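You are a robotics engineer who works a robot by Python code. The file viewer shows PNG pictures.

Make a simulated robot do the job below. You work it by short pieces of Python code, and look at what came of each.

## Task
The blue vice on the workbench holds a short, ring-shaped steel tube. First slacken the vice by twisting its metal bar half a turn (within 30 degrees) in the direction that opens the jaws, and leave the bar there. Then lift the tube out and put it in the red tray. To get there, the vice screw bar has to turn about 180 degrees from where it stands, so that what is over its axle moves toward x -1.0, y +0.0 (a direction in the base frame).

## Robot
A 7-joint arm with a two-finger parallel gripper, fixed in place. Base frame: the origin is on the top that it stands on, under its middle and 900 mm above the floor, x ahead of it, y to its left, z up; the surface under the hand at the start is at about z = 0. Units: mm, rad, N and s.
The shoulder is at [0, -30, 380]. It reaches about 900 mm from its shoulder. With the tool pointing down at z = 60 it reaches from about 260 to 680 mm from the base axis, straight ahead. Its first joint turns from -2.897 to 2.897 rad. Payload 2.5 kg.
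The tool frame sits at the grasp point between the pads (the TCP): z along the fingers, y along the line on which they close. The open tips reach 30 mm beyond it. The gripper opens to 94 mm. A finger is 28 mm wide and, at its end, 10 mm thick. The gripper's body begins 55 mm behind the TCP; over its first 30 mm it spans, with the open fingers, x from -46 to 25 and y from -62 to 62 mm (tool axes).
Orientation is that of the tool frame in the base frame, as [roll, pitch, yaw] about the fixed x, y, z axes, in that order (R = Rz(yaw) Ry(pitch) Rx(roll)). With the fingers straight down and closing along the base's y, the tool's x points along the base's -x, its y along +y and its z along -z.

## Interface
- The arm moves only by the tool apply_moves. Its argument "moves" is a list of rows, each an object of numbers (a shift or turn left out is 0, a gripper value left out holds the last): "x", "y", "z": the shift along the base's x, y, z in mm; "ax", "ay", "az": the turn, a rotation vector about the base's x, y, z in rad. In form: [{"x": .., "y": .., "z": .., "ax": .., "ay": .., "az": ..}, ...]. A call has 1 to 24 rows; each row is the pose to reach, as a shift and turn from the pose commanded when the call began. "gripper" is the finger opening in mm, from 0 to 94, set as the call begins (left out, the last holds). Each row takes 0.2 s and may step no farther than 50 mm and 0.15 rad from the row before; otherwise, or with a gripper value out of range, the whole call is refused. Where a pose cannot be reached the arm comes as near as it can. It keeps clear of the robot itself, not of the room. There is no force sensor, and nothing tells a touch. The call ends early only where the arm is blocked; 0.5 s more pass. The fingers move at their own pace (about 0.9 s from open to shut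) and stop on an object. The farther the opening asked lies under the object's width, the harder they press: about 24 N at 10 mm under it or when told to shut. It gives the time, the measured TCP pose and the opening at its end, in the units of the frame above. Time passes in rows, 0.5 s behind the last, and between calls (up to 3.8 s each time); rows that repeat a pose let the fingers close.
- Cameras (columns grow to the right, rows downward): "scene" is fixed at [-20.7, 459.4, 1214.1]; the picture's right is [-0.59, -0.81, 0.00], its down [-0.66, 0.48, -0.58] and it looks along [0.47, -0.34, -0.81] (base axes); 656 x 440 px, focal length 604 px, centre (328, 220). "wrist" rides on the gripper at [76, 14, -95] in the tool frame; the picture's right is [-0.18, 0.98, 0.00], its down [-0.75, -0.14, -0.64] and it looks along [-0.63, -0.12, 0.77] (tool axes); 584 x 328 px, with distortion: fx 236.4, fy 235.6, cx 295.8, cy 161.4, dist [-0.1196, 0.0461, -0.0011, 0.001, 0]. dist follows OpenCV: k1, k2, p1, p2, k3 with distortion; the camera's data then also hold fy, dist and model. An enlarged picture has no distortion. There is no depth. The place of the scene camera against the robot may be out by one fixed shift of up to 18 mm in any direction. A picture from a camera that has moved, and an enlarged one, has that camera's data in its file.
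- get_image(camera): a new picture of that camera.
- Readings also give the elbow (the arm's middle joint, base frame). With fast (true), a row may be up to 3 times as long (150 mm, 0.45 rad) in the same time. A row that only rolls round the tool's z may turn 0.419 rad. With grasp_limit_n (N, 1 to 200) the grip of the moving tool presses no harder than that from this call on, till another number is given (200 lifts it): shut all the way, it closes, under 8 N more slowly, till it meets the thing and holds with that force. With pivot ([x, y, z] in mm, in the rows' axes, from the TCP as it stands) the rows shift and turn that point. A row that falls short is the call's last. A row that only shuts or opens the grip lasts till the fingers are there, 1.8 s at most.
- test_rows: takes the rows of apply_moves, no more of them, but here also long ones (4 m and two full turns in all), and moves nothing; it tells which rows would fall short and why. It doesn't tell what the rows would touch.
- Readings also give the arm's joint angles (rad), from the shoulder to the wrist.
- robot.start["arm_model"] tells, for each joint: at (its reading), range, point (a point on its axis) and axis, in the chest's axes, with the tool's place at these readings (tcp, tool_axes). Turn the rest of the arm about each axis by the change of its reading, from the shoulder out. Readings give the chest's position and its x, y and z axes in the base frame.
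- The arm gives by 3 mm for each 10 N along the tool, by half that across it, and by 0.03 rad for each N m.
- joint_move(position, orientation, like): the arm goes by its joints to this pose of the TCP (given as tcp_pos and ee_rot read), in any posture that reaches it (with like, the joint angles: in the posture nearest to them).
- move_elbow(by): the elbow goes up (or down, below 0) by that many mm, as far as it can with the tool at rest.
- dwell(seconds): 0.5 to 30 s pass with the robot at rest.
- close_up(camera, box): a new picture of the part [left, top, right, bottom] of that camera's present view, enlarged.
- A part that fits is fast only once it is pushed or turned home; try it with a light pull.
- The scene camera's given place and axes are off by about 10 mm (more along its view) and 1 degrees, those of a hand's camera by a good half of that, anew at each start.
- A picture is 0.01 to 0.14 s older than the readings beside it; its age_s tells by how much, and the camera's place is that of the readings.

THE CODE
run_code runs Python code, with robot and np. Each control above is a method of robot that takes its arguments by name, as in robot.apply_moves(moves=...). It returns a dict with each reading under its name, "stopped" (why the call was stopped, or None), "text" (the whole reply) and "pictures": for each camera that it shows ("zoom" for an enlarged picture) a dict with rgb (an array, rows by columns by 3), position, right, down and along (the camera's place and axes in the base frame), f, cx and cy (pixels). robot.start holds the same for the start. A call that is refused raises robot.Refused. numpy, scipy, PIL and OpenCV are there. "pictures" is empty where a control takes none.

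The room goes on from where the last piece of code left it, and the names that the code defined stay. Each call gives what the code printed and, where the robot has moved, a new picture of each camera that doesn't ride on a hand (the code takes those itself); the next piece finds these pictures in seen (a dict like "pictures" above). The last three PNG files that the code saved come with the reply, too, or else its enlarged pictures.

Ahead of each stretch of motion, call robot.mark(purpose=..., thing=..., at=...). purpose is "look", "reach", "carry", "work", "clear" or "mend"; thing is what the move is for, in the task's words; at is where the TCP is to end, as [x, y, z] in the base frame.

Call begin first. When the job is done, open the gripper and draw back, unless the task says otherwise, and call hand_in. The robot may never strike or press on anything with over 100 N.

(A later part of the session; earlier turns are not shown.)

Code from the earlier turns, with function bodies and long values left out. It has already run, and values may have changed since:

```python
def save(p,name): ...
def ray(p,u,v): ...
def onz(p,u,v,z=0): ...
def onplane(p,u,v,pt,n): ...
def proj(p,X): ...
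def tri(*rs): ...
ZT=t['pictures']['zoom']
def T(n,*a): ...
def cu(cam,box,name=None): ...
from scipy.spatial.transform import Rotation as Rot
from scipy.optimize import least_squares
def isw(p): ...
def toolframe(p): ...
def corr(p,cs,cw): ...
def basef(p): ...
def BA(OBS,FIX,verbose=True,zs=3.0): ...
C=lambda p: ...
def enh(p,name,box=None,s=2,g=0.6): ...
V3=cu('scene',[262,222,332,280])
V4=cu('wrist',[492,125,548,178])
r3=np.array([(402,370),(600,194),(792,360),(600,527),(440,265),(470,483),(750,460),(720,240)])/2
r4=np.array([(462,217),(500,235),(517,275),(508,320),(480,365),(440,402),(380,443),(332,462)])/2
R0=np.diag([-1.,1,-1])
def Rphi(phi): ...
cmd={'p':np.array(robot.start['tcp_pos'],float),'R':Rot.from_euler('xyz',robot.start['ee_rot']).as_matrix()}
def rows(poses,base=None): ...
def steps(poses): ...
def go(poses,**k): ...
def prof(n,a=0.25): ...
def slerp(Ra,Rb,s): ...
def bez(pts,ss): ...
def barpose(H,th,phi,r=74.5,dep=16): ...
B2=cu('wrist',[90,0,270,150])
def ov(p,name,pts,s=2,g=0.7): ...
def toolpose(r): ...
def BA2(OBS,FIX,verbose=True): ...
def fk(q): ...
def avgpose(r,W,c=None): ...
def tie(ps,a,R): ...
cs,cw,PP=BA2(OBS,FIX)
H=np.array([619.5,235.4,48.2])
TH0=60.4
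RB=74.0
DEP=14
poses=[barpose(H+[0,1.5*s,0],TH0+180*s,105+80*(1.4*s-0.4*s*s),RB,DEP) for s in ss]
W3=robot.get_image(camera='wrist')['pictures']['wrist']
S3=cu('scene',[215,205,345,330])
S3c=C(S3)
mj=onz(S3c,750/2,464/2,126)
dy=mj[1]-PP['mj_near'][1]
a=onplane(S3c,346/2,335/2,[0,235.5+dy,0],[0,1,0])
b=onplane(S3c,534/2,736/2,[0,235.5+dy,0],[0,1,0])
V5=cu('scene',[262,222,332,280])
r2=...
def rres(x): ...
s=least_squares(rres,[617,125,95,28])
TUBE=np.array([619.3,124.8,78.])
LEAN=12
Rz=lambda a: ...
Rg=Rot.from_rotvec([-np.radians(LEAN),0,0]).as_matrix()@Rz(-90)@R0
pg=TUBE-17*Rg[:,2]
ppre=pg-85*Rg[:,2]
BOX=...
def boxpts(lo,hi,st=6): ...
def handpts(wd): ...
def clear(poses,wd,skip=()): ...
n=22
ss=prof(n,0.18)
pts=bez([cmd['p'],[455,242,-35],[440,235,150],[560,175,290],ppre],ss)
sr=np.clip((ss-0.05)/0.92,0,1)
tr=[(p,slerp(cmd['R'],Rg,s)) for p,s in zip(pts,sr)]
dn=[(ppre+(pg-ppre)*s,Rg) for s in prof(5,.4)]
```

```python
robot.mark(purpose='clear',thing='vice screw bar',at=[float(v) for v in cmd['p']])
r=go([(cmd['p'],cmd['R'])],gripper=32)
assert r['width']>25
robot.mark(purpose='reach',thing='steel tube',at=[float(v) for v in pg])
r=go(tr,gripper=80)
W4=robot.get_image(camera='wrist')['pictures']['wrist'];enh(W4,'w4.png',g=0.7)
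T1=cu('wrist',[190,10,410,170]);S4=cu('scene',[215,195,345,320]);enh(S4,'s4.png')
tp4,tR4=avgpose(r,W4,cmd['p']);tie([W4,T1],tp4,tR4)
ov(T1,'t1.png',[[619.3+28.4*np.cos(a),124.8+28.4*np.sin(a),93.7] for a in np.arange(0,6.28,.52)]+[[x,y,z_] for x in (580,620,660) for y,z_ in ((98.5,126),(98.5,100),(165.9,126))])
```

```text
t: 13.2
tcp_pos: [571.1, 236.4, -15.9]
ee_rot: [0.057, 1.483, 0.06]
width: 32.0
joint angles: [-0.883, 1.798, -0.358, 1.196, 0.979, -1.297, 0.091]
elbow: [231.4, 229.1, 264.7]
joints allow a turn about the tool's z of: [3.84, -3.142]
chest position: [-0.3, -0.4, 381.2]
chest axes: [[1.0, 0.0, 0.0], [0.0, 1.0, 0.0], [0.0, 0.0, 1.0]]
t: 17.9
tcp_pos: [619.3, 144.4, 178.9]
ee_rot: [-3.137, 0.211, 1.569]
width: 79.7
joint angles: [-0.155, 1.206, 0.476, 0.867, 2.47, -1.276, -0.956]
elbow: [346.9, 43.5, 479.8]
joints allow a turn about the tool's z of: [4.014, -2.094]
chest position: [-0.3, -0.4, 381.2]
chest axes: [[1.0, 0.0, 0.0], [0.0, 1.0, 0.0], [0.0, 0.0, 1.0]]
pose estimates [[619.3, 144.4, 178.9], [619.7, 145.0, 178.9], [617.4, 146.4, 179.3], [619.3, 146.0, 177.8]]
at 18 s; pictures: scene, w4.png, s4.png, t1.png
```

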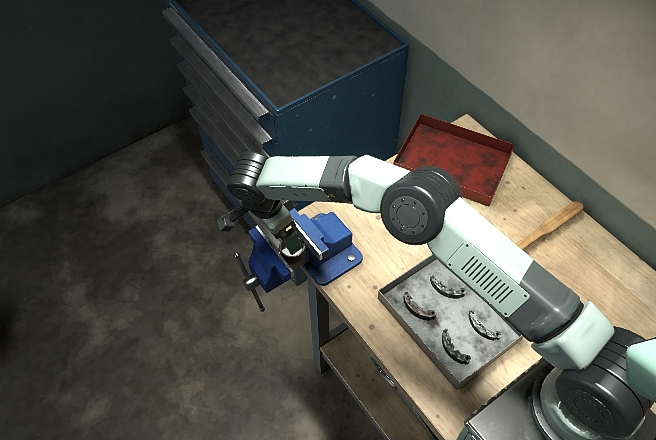

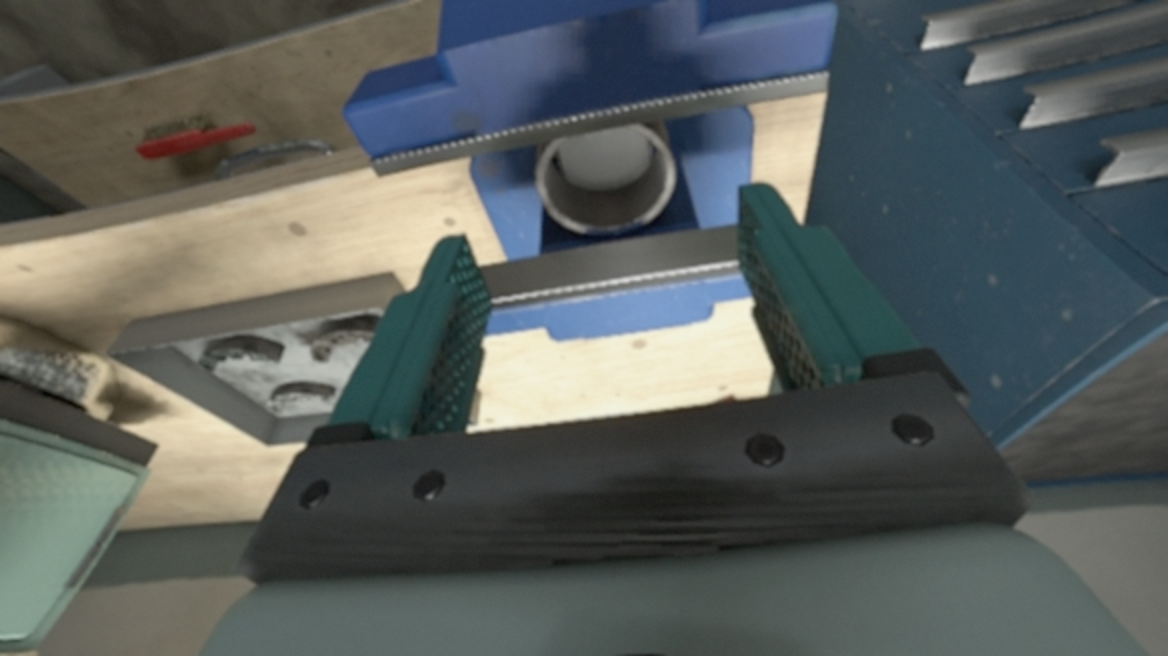

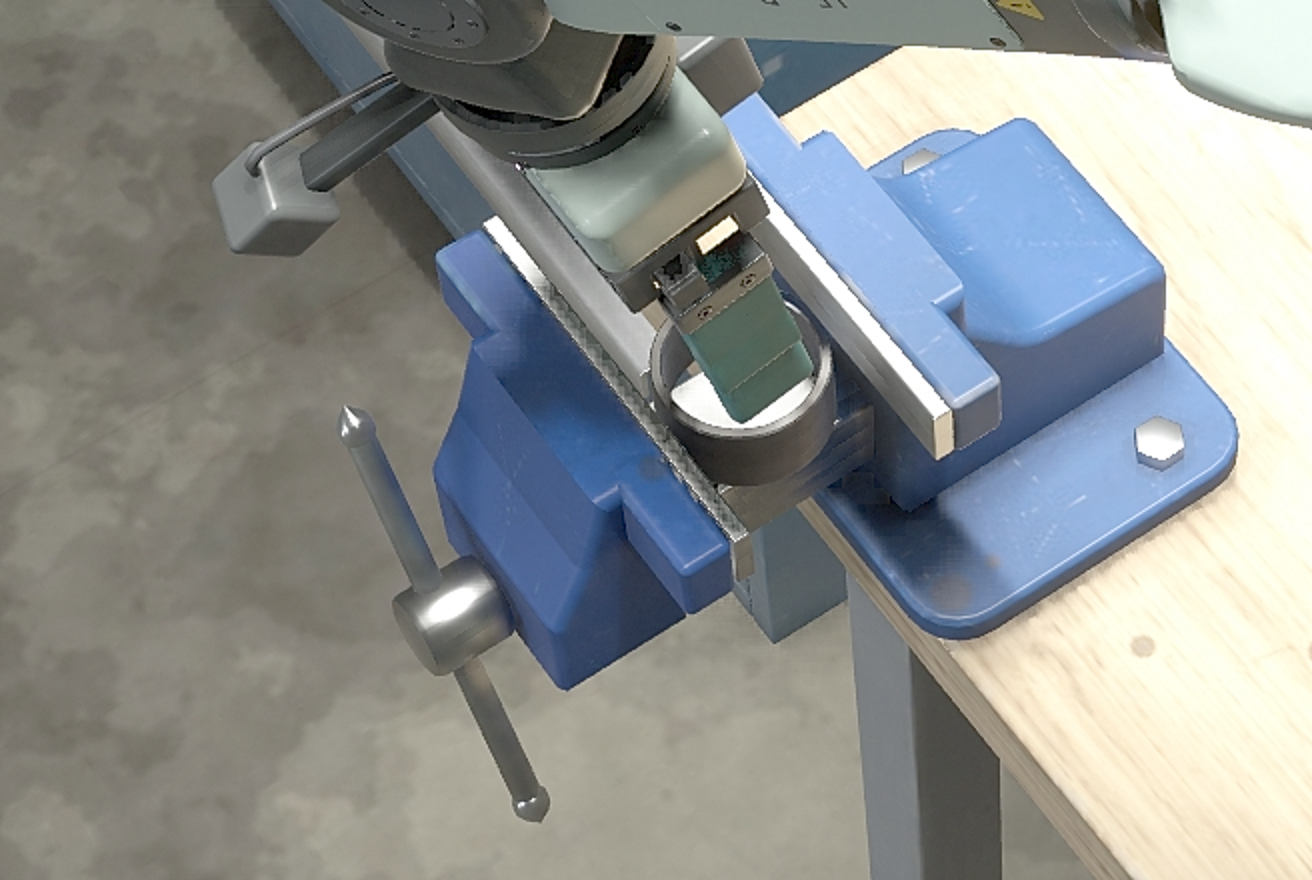

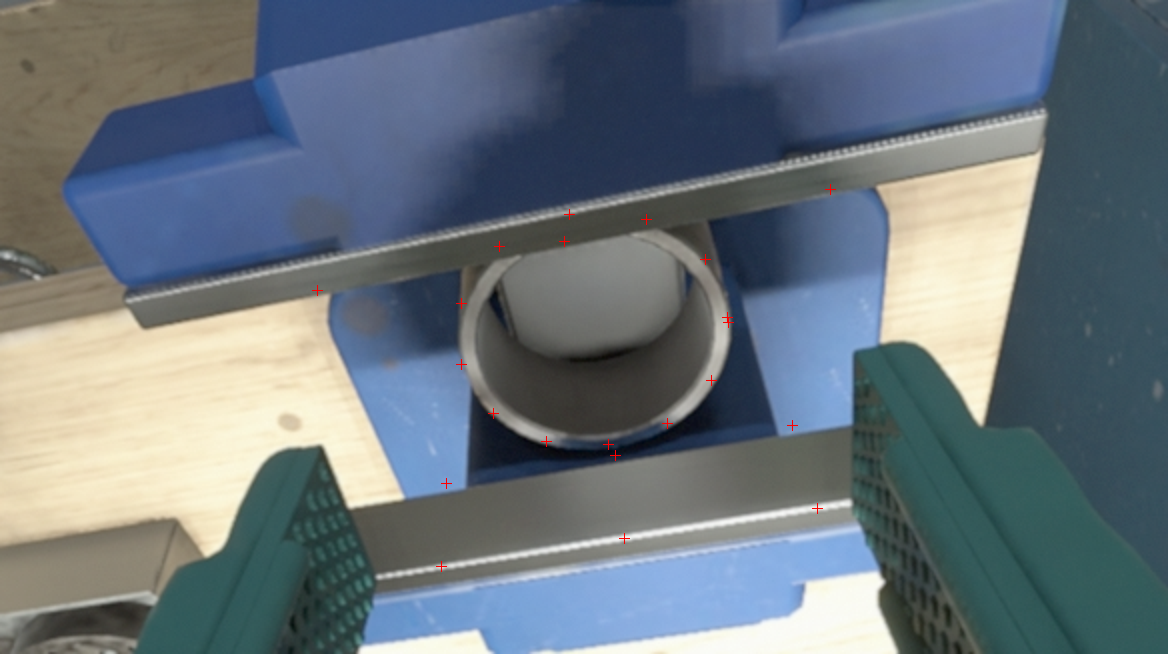

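```python
r5=np.array([(460,330),(468,290),(490,262),(700,250),(722,285),(730,320),(718,372),(690,412),(640,441),(590,449),(540,442),(495,418),(468,380)])/2
def rres(x): return [np.linalg.norm(onz(C(T1),u,v,93.7)[:2]-x[:2])-x[2] for u,v in r5]
s=least_squares(rres,[619,125,28]);print('tube',s.x,s.fun)
print('mj edge',onz(C(T1),144/2,328/2,126),onz(C(T1),1040/2,151/2,126),'fj edge',onz(C(T1),400/2,573/2,126),onz(C(T1),840/2,502/2,126))
ZTc=C(ZT);TC=np.array([onz(ZTc,u,v,38) for u,v in [(447,356),(84,229),(185,51),(528,163)]]);print(TC)
U=(TC[1]-TC[0]);U/=np.linalg.norm(U);Vv=(TC[3]-TC[0]);Vv/=np.linalg.norm(Vv)
for yaw in (0,20,40,59):
  for (u_,v_) in ((85,70),):
    c=TC[0]+U*u_+Vv*v_;c[2]=19;Rt=Rz(yaw)@Rg;pt=c-17*Rt[:,2]
    path=[(pg,Rg),(pg+[0,7.4,100],Rg)]+[((pg+[0,7.4,110])*(1-s_)+(pt+[0,0,110])*s_,slerp(Rg,Rt,s_)) for s_ in np.linspace(0,1,9)[1:]]+[(pt,Rt)]
    print(yaw,c,robot.test_rows(moves=rows(path))['text'])
```

```text
tube [619.6  124.03  28.6 ] [-0.33  0.25 -0.21  0.39  0.01 -0.09 -0.42  0.12  0.12 -0.12  0.06  0.33
 -0.09]
mj edge [549.99 165.35 126.  ] [689.77 165.43 126.  ] fj edge [570.7   98.47 126.  ] [664.59  99.24 126.  ]
[[ 480.28 -366.32   38.  ]
 [ 709.1  -242.13   38.  ]
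 [ 798.72 -411.16   38.  ]
 [ 570.32 -533.84   38.  ]]
0 [ 588.13 -387.43   19.  ] every row is in reach
20 [ 588.13 -387.43   19.  ] every row is in reach
40 [ 588.13 -387.43   19.  ] every row is in reach
59 [ 588.13 -387.43   19.  ] every row is in reach
at 18 s; pictures: scene
```

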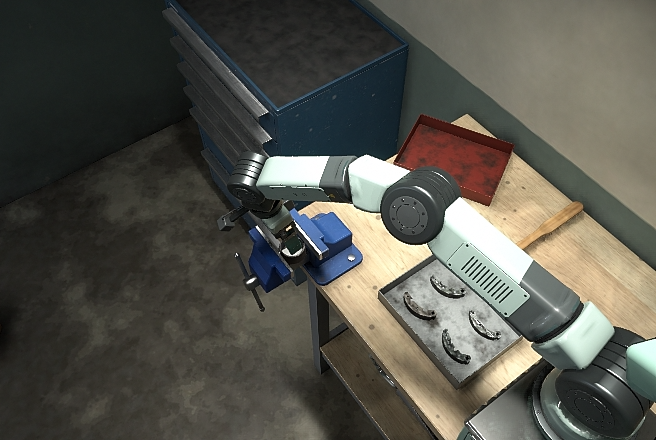

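```python
TUBE=np.array([619.7,124.6,78.]);pg=TUBE-17*Rg[:,2]
dn=[(cmd['p']+(pg-cmd['p'])*s,Rg) for s in prof(6,.4)]
robot.mark(purpose='reach',thing='steel tube',at=[float(v) for v in pg])
r=go(dn)
assert not r['stopped'] and np.linalg.norm(np.array(r['tcp_pos'])-pg)<5
r=go([(pg,Rg)],gripper=0)
W5=robot.get_image(camera='wrist')['pictures']['wrist'];enh(W5,'w5.png',g=0.7)
S5=cu('scene',[215,195,345,320]);enh(S5,'s5.png')
```

```text
t: 19.6
tcp_pos: [618.6, 128.2, 95.4]
ee_rot: [-3.138, 0.212, 1.569]
width: 79.7
joint angles: [-0.145, 1.323, 0.429, 0.874, 2.452, -1.143, -0.948]
elbow: [354.2, 36.9, 436.1]
joints allow a turn about the tool's z of: [4.014, -2.094]
chest position: [-0.3, -0.4, 381.2]
chest axes: [[1.0, 0.0, 0.0], [0.0, 1.0, 0.0], [0.0, 0.0, 1.0]]
t: 20.7
tcp_pos: [618.5, 128.0, 95.2]
ee_rot: [-3.14, 0.208, 1.57]
width: 57.8
joint angles: [-0.143, 1.319, 0.429, 0.88, 2.45, -1.14, -0.946]
elbow: [357.3, 37.0, 436.7]
joints allow a turn about the tool's z of: [4.014, -2.094]
chest position: [-0.3, -0.4, 381.2]
chest axes: [[1.0, 0.0, 0.0], [0.0, 1.0, 0.0], [0.0, 0.0, 1.0]]
at 21 s; pictures: scene, w5.png, s5.png
```

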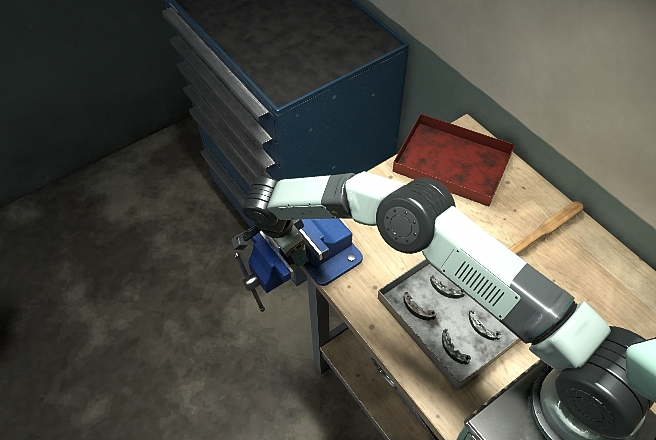

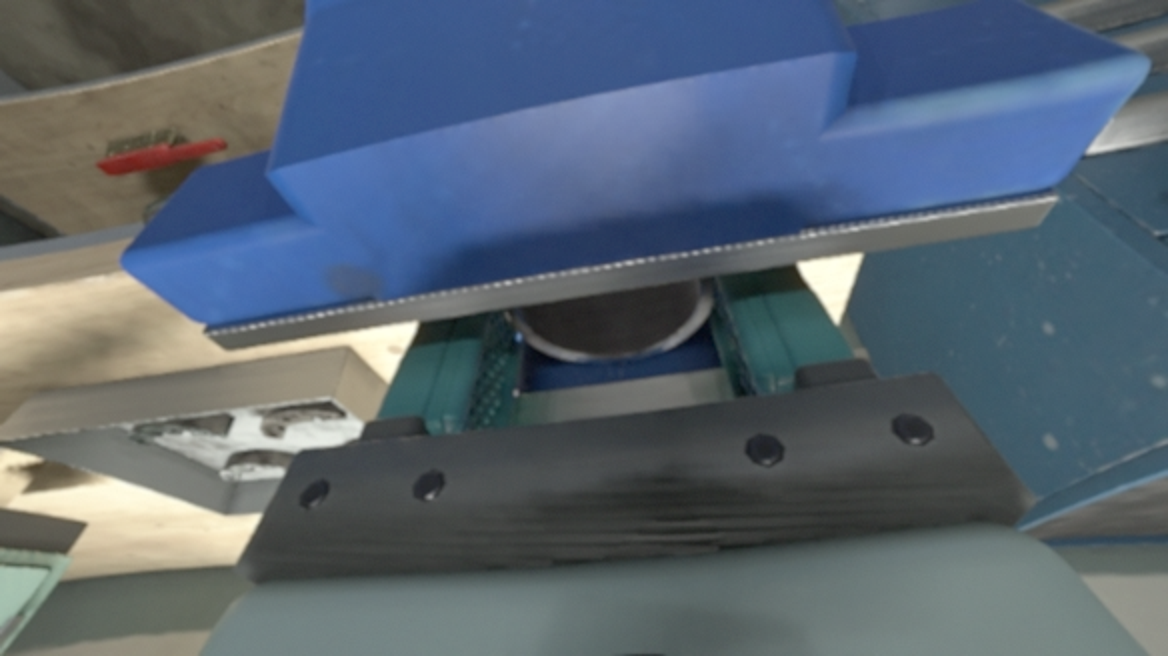

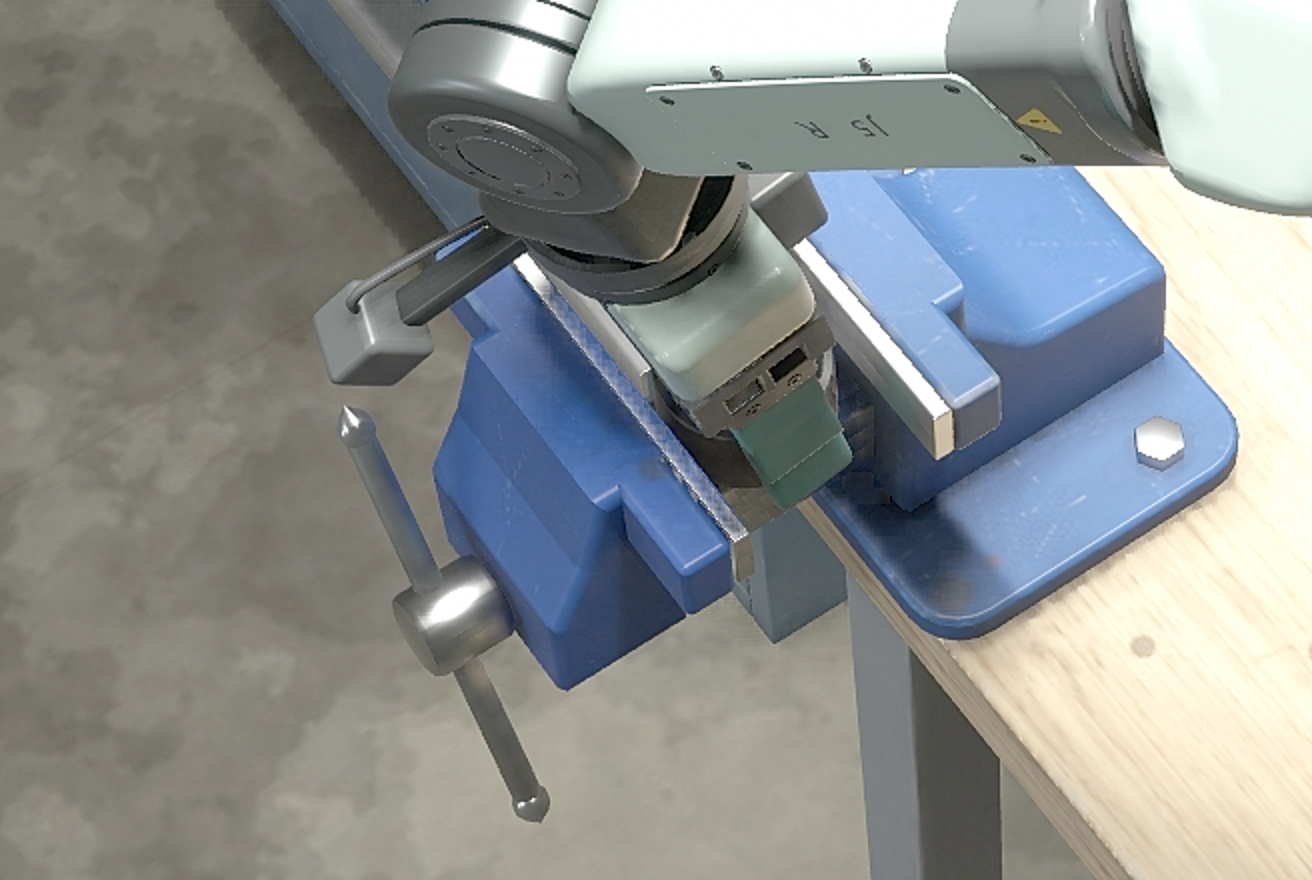

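```python
up=[(pg+np.array(d),Rg) for d in [(0,3.5,1.5),(0,7.2,3.5),(0,7.6,9),(0,7.6,20),(0,7.6,36),(0,7.6,55),(0,7.6,74),(0,7.6,88),(0,7.6,94)]]
cT=TC[0]+U*88+Vv*72;cT[2]=19.5;YAW=25;Rt=Rz(YAW)@Rg;pt=cT-17*Rt[:,2]
robot.mark(purpose='carry',thing='steel tube',at=[float(v) for v in pt])
r=go(up)
W6=robot.get_image(camera='wrist')['pictures']['wrist'];enh(W6,'w6.png',g=0.7)
S6=cu('scene',[215,195,345,320]);enh(S6,'s6.png')
```

```text
t: 22.9
tcp_pos: [619.8, 134.9, 190.4]
ee_rot: [-3.14, 0.206, 1.568]
width: 57.8
joint angles: [-0.129, 1.176, 0.487, 0.901, 2.466, -1.272, -0.962]
elbow: [343.3, 34.6, 489.9]
joints allow a turn about the tool's z of: [4.014, -2.094]
chest position: [-0.3, -0.4, 381.2]
chest axes: [[1.0, 0.0, 0.0], [0.0, 1.0, 0.0], [0.0, 0.0, 1.0]]
at 23 s; pictures: scene, w6.png, s6.png
```

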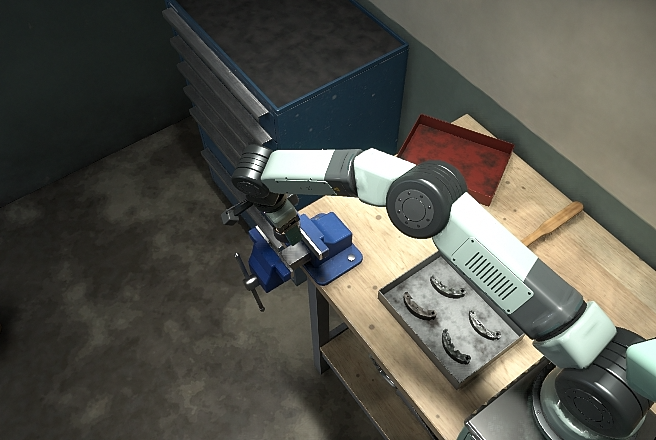

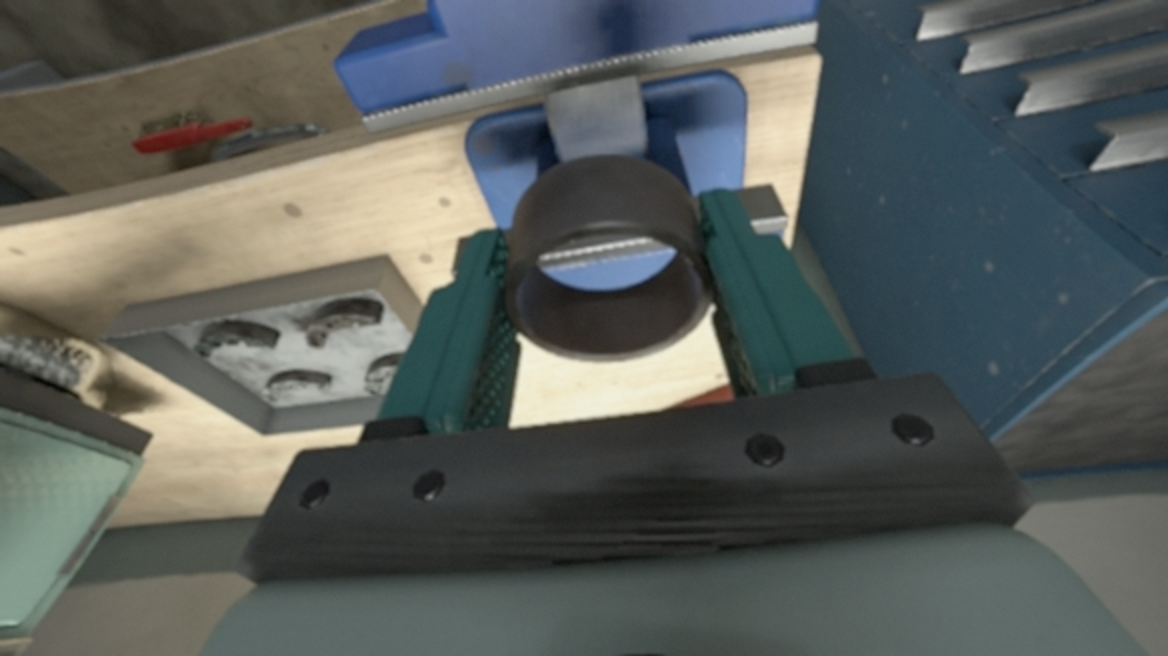

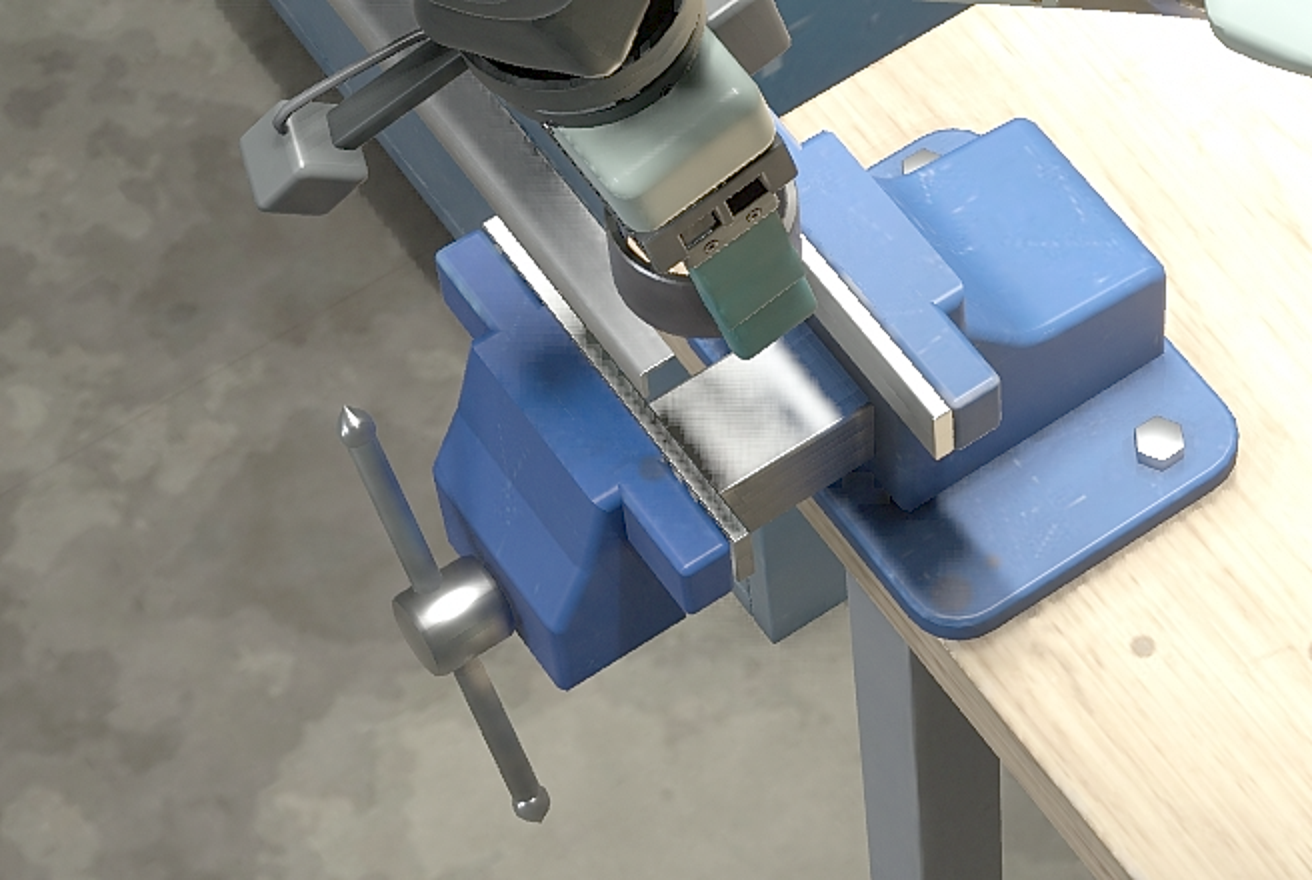

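```python
T2=cu('wrist',[230,60,380,195])
tp6,tR6=avgpose(r,W6,cmd['p']);tie([W6,T2],tp6,tR6)
cc=tp6+17*Rg[:,2]
ov(T2,'t2.png',[cc+[28.8*np.cos(a),28.8*np.sin(a),dz] for a in np.arange(0,6.28,.39) for dz in (15.7,-16)])
n=22;ss=prof(n,0.25)
pts=bez([cmd['p'],[615,-60,215],[pt[0]+5,pt[1]+60,215],pt+[0,0,140],pt],ss)
sr=np.clip(ss/0.88,0,1)
ca=[(p,slerp(Rg,Rt,s)) for p,s in zip(pts,sr)]
print(steps(ca).max(0));
for p,R in ca:
    c=p+17*R[:,2];print(p,'tube bottom',round(c[2]-16),'tray uv',round((c-TC[0])@U),round((c-TC[0])@Vv))
print(robot.test_rows(moves=rows(ca))['text'])
```

```text
pose estimates [[619.8, 134.9, 190.4], [619.9, 135.1, 189.9], [619.9, 136.8, 190.1], [619.7, 135.7, 188.6]]
[34.31  0.03]
[619.58 130.9  189.27] tube bottom 157 tray uv 358 -369
[619.2  116.76 191.06] tube bottom 158 tray uv 351 -357
[618.51  94.45 193.64] tube bottom 161 tray uv 340 -337
[617.48  65.75 196.52] tube bottom 164 tray uv 325 -312
[616.14  32.97 199.27] tube bottom 167 tray uv 308 -284
[614.59  -1.24 201.53] tube bottom 169 tray uv 291 -255
[612.9  -35.47 203.16] tube bottom 171 tray uv 273 -225
[611.09 -69.72 204.12] tube bottom 171 tray uv 255 -196
[ 609.18 -103.98  204.33] tube bottom 172 tray uv 237 -167
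[ 607.17 -138.22  203.66] tube bottom 171 tray uv 219 -137
[ 605.07 -172.43  201.93] tube bottom 169 tray uv 201 -108
[ 602.9  -206.53  198.84] tube bottom 166 tray uv 183 -79
[ 600.67 -240.41  193.95] tube bottom 161 tray uv 165 -50
[ 598.39 -273.83  186.54] tube bottom 154 tray uv 147 -22
[ 596.11 -306.18  175.43] tube bottom 143 tray uv 130 5
[ 593.94 -336.03  158.79] tube bottom 126 tray uv 114 31
[ 592.12 -360.31  134.82] tube bottom 102 tray uv 101 51
[ 590.96 -375.29  105.66] tube bottom 73 tray uv 93 64
[ 590.43 -381.91   77.61] tube bottom 45 tray uv 89 69
[ 590.26 -384.08   55.26] tube bottom 23 tray uv 88 71
[ 590.22 -384.53   41.01] tube bottom 8 tray uv 88 72
[ 590.22 -384.56   36.13] tube bottom 4 tray uv 88 72
every row is in reach
at 23 s; pictures: scene, t2.png
```

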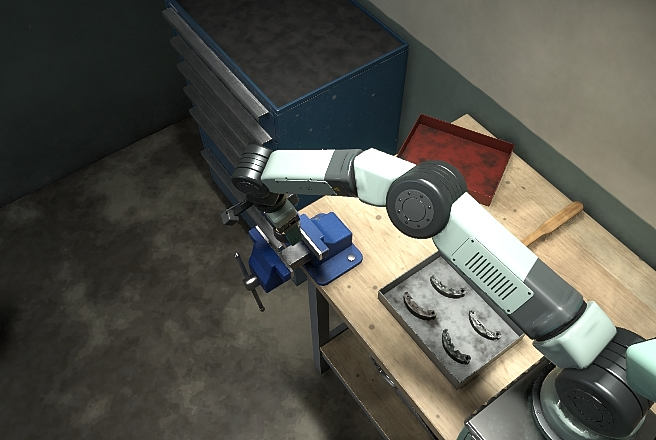

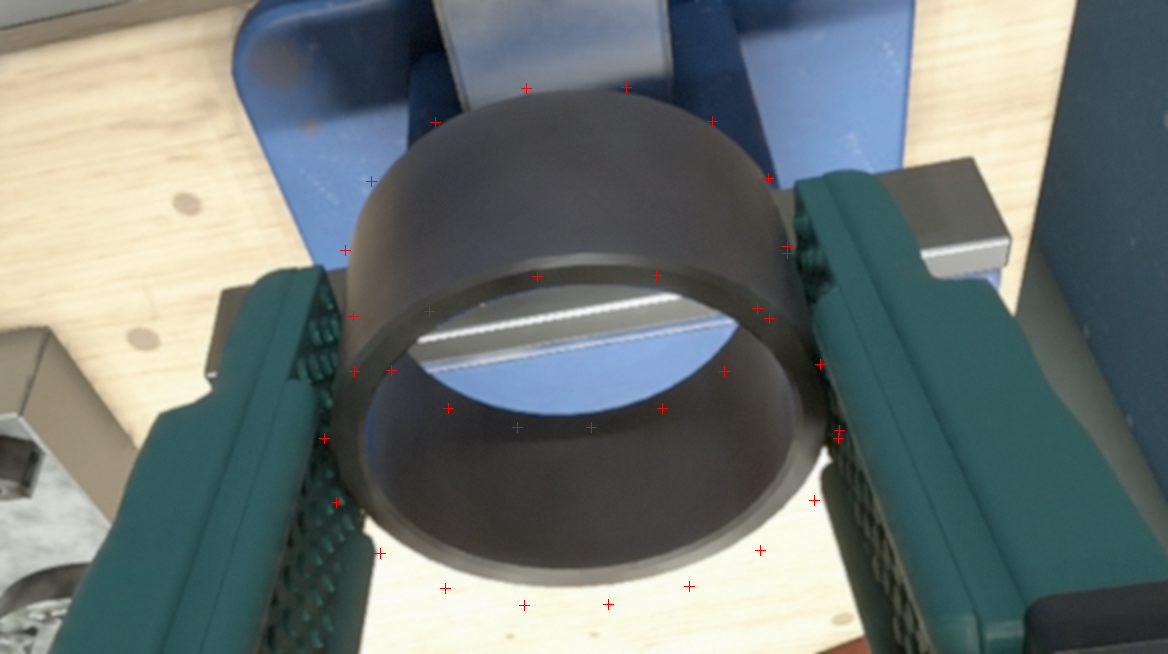

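```python
pt[2]=32.8
pts=bez([cmd['p'],[615,-60,210],[pt[0]+5,pt[1]+60,200],pt+[0,0,130],pt],ss)
ca=[(p,slerp(Rg,Rt,s)) for p,s in zip(pts,sr)]
robot.mark(purpose='carry',thing='steel tube',at=[float(v) for v in pt])
r=go(ca)
W7=robot.get_image(camera='wrist')['pictures']['wrist'];enh(W7,'w7.png',g=0.7)
S7=cu('scene',[380,100,540,220]);enh(S7,'s7.png',g=0.7)
```

```text
t: 27.5
tcp_pos: [589.7, -385.9, 36.1]
ee_rot: [3.141, 0.209, 2.003]
width: 57.8
joint angles: [0.674, 1.484, 0.506, 0.737, 2.339, -0.895, -2.169]
elbow: [298.7, -245.2, 378.4]
joints allow a turn about the tool's z of: [5.236, -0.873]
chest position: [-0.3, -0.4, 381.2]
chest axes: [[1.0, 0.0, 0.0001], [0.0, 1.0, 0.0], [-0.0001, 0.0, 1.0]]
at 28 s; pictures: scene, w7.png, s7.png
```

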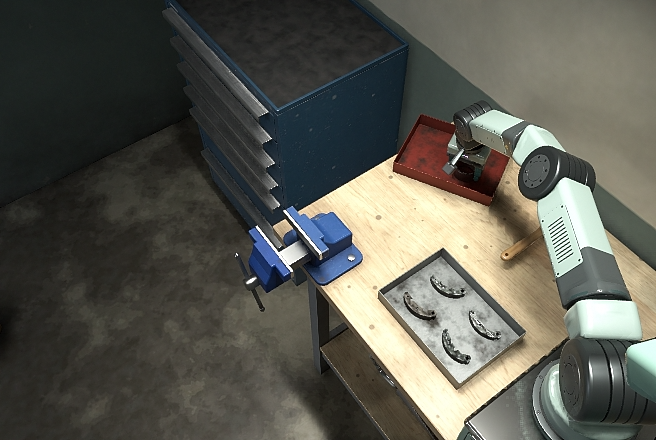

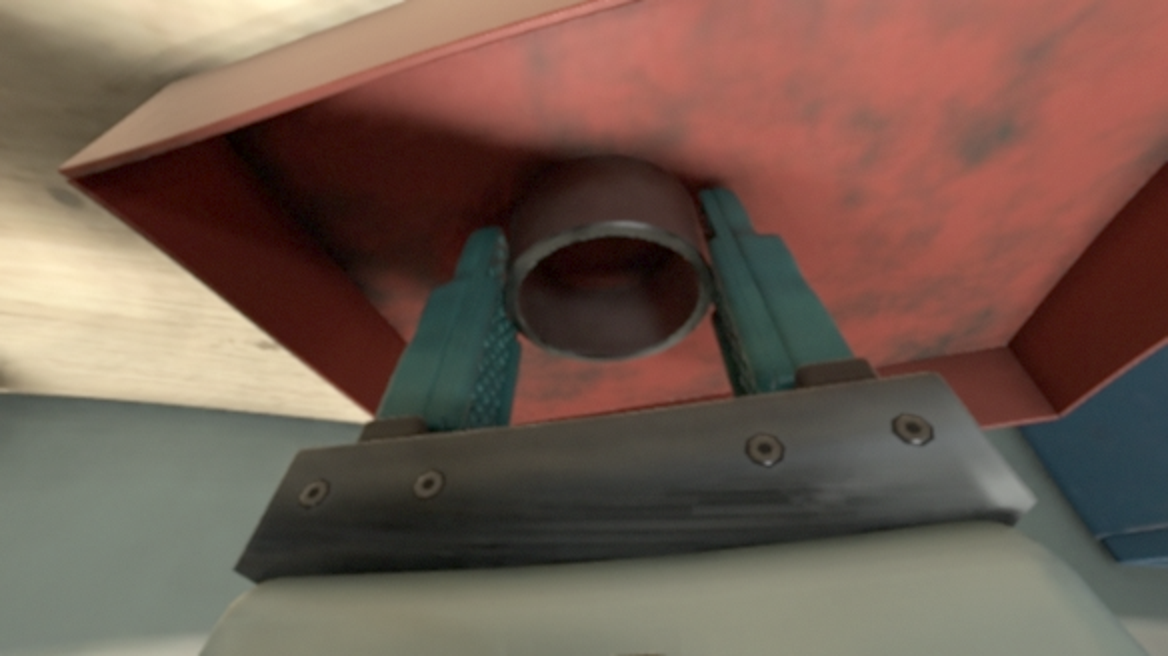

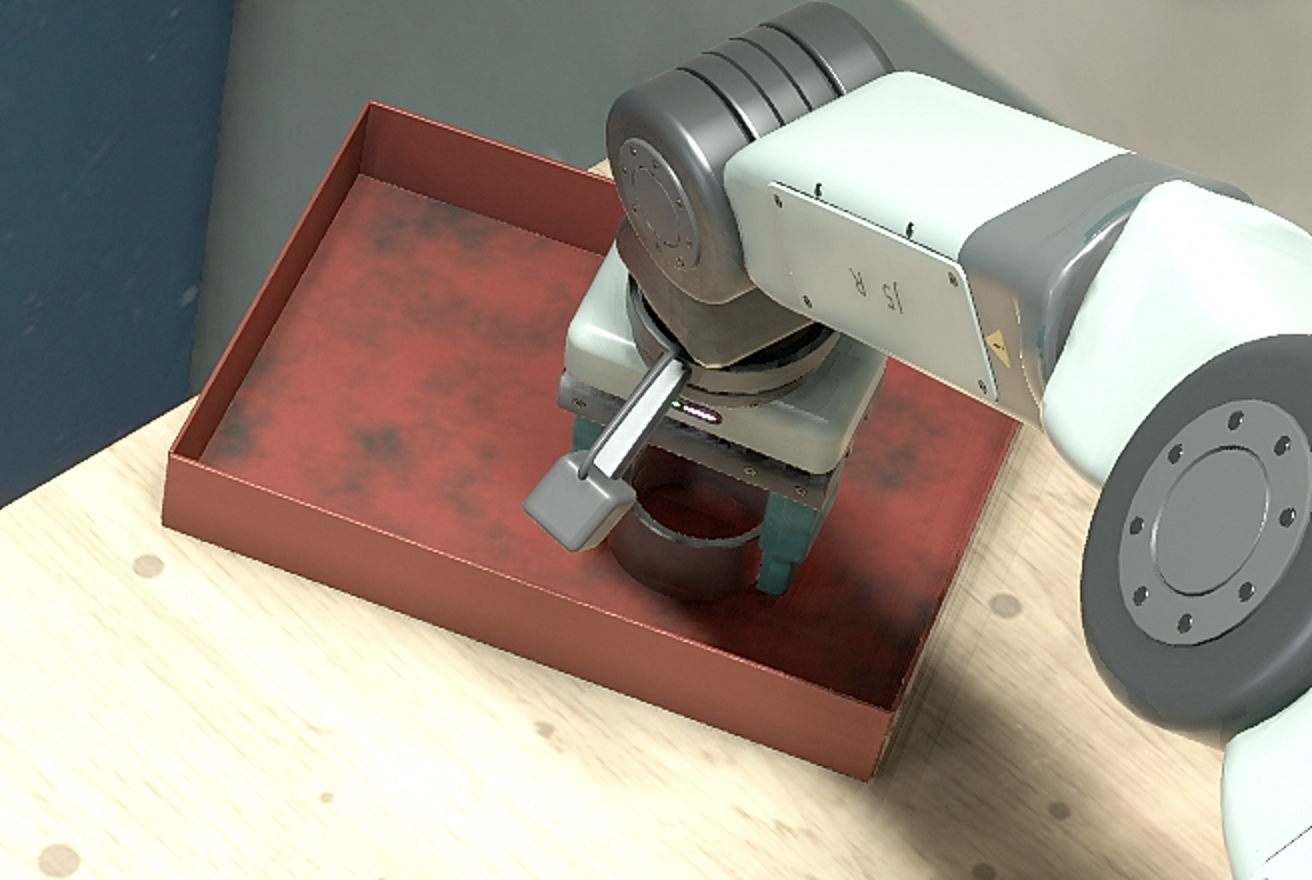

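```python
end=pt+np.array([-25,35,170.])
robot.mark(purpose='clear',thing='steel tube',at=[float(v) for v in end])
r=go([(cmd['p'],cmd['R'])],gripper=84)
assert r['width']>75
pts=bez([pt,pt+[0,5,80],end],prof(8,0.35))
r=go([(p,Rt) for p in pts])
W8=robot.get_image(camera='wrist')['pictures']['wrist'];enh(W8,'w8.png',g=0.7)
S8=cu('scene',[380,100,540,220]);enh(S8,'s8.png',g=0.7)
S9=cu('scene',[225,235,315,320]);save(S9,'s9.png')
```

```text
t: 28.5
tcp_pos: [591.4, -385.1, 35.0]
ee_rot: [3.141, 0.211, 2.003]
width: 83.5
joint angles: [0.675, 1.484, 0.504, 0.742, 2.337, -0.888, -2.166]
elbow: [298.7, -245.2, 378.4]
joints allow a turn about the tool's z of: [5.236, -0.873]
chest position: [-0.3, -0.4, 381.2]
chest axes: [[1.0, 0.0, 0.0], [0.0, 1.0, 0.0], [0.0, 0.0, 1.0]]
t: 30.5
tcp_pos: [565.7, -351.1, 203.6]
ee_rot: [3.141, 0.211, 2.003]
width: 83.6
joint angles: [0.756, 1.051, 0.555, 1.173, 2.377, -0.953, -2.053]
elbow: [255.3, -245.0, 533.8]
joints allow a turn about the tool's z of: [5.236, -1.047]
chest position: [-0.3, -0.4, 381.2]
chest axes: [[1.0, 0.0, 0.0], [0.0, 1.0, 0.0], [0.0, 0.0, 1.0]]
at 30 s; pictures: scene, w8.png, s8.png, s9.png
```

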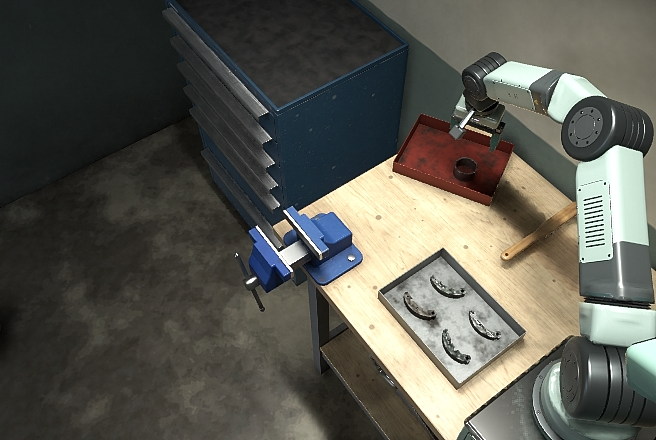

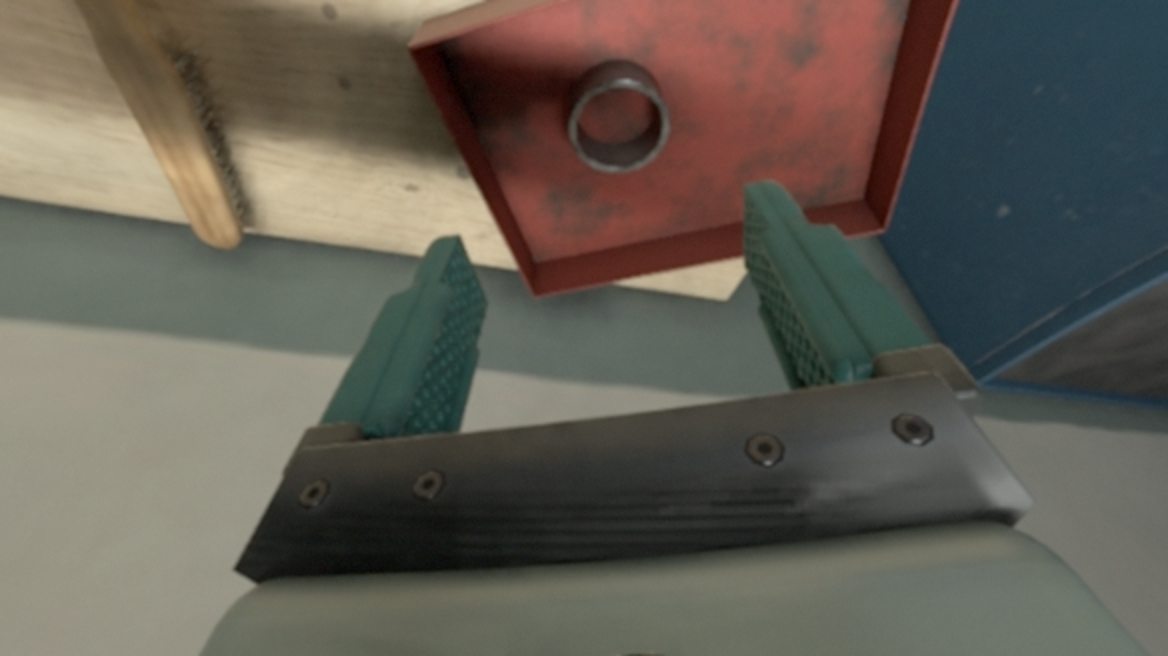

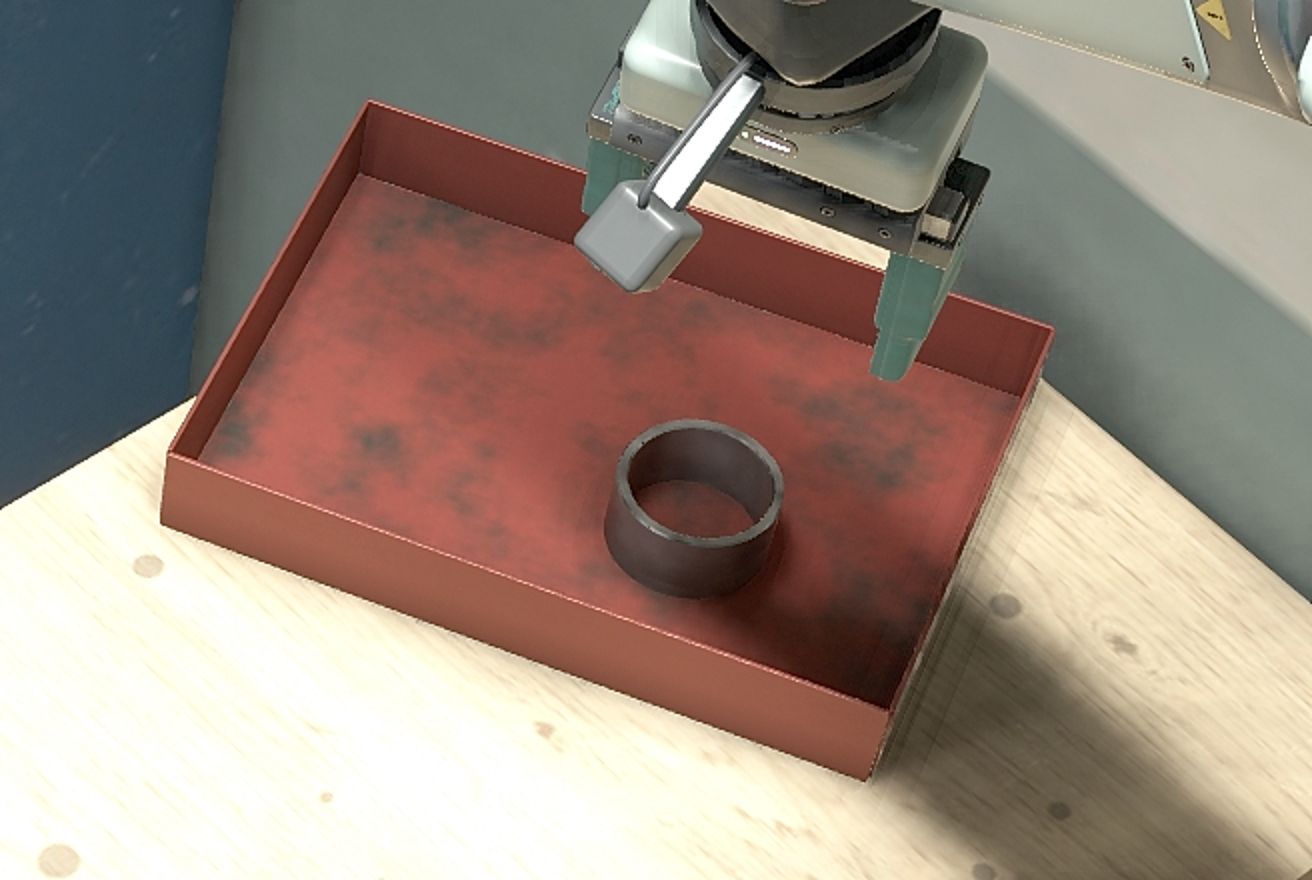

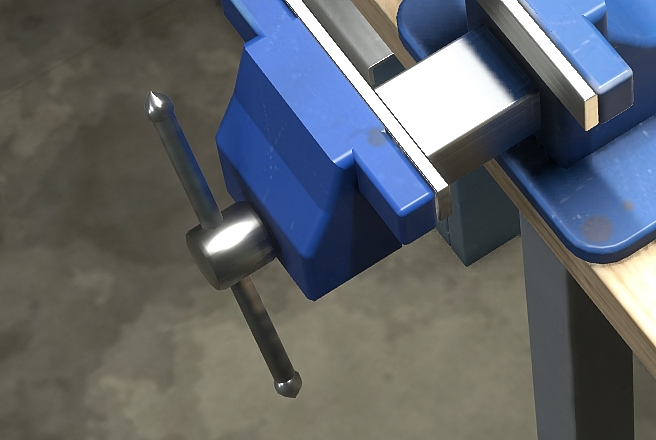

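Request:
hand_in()

```text
Handed in.
```

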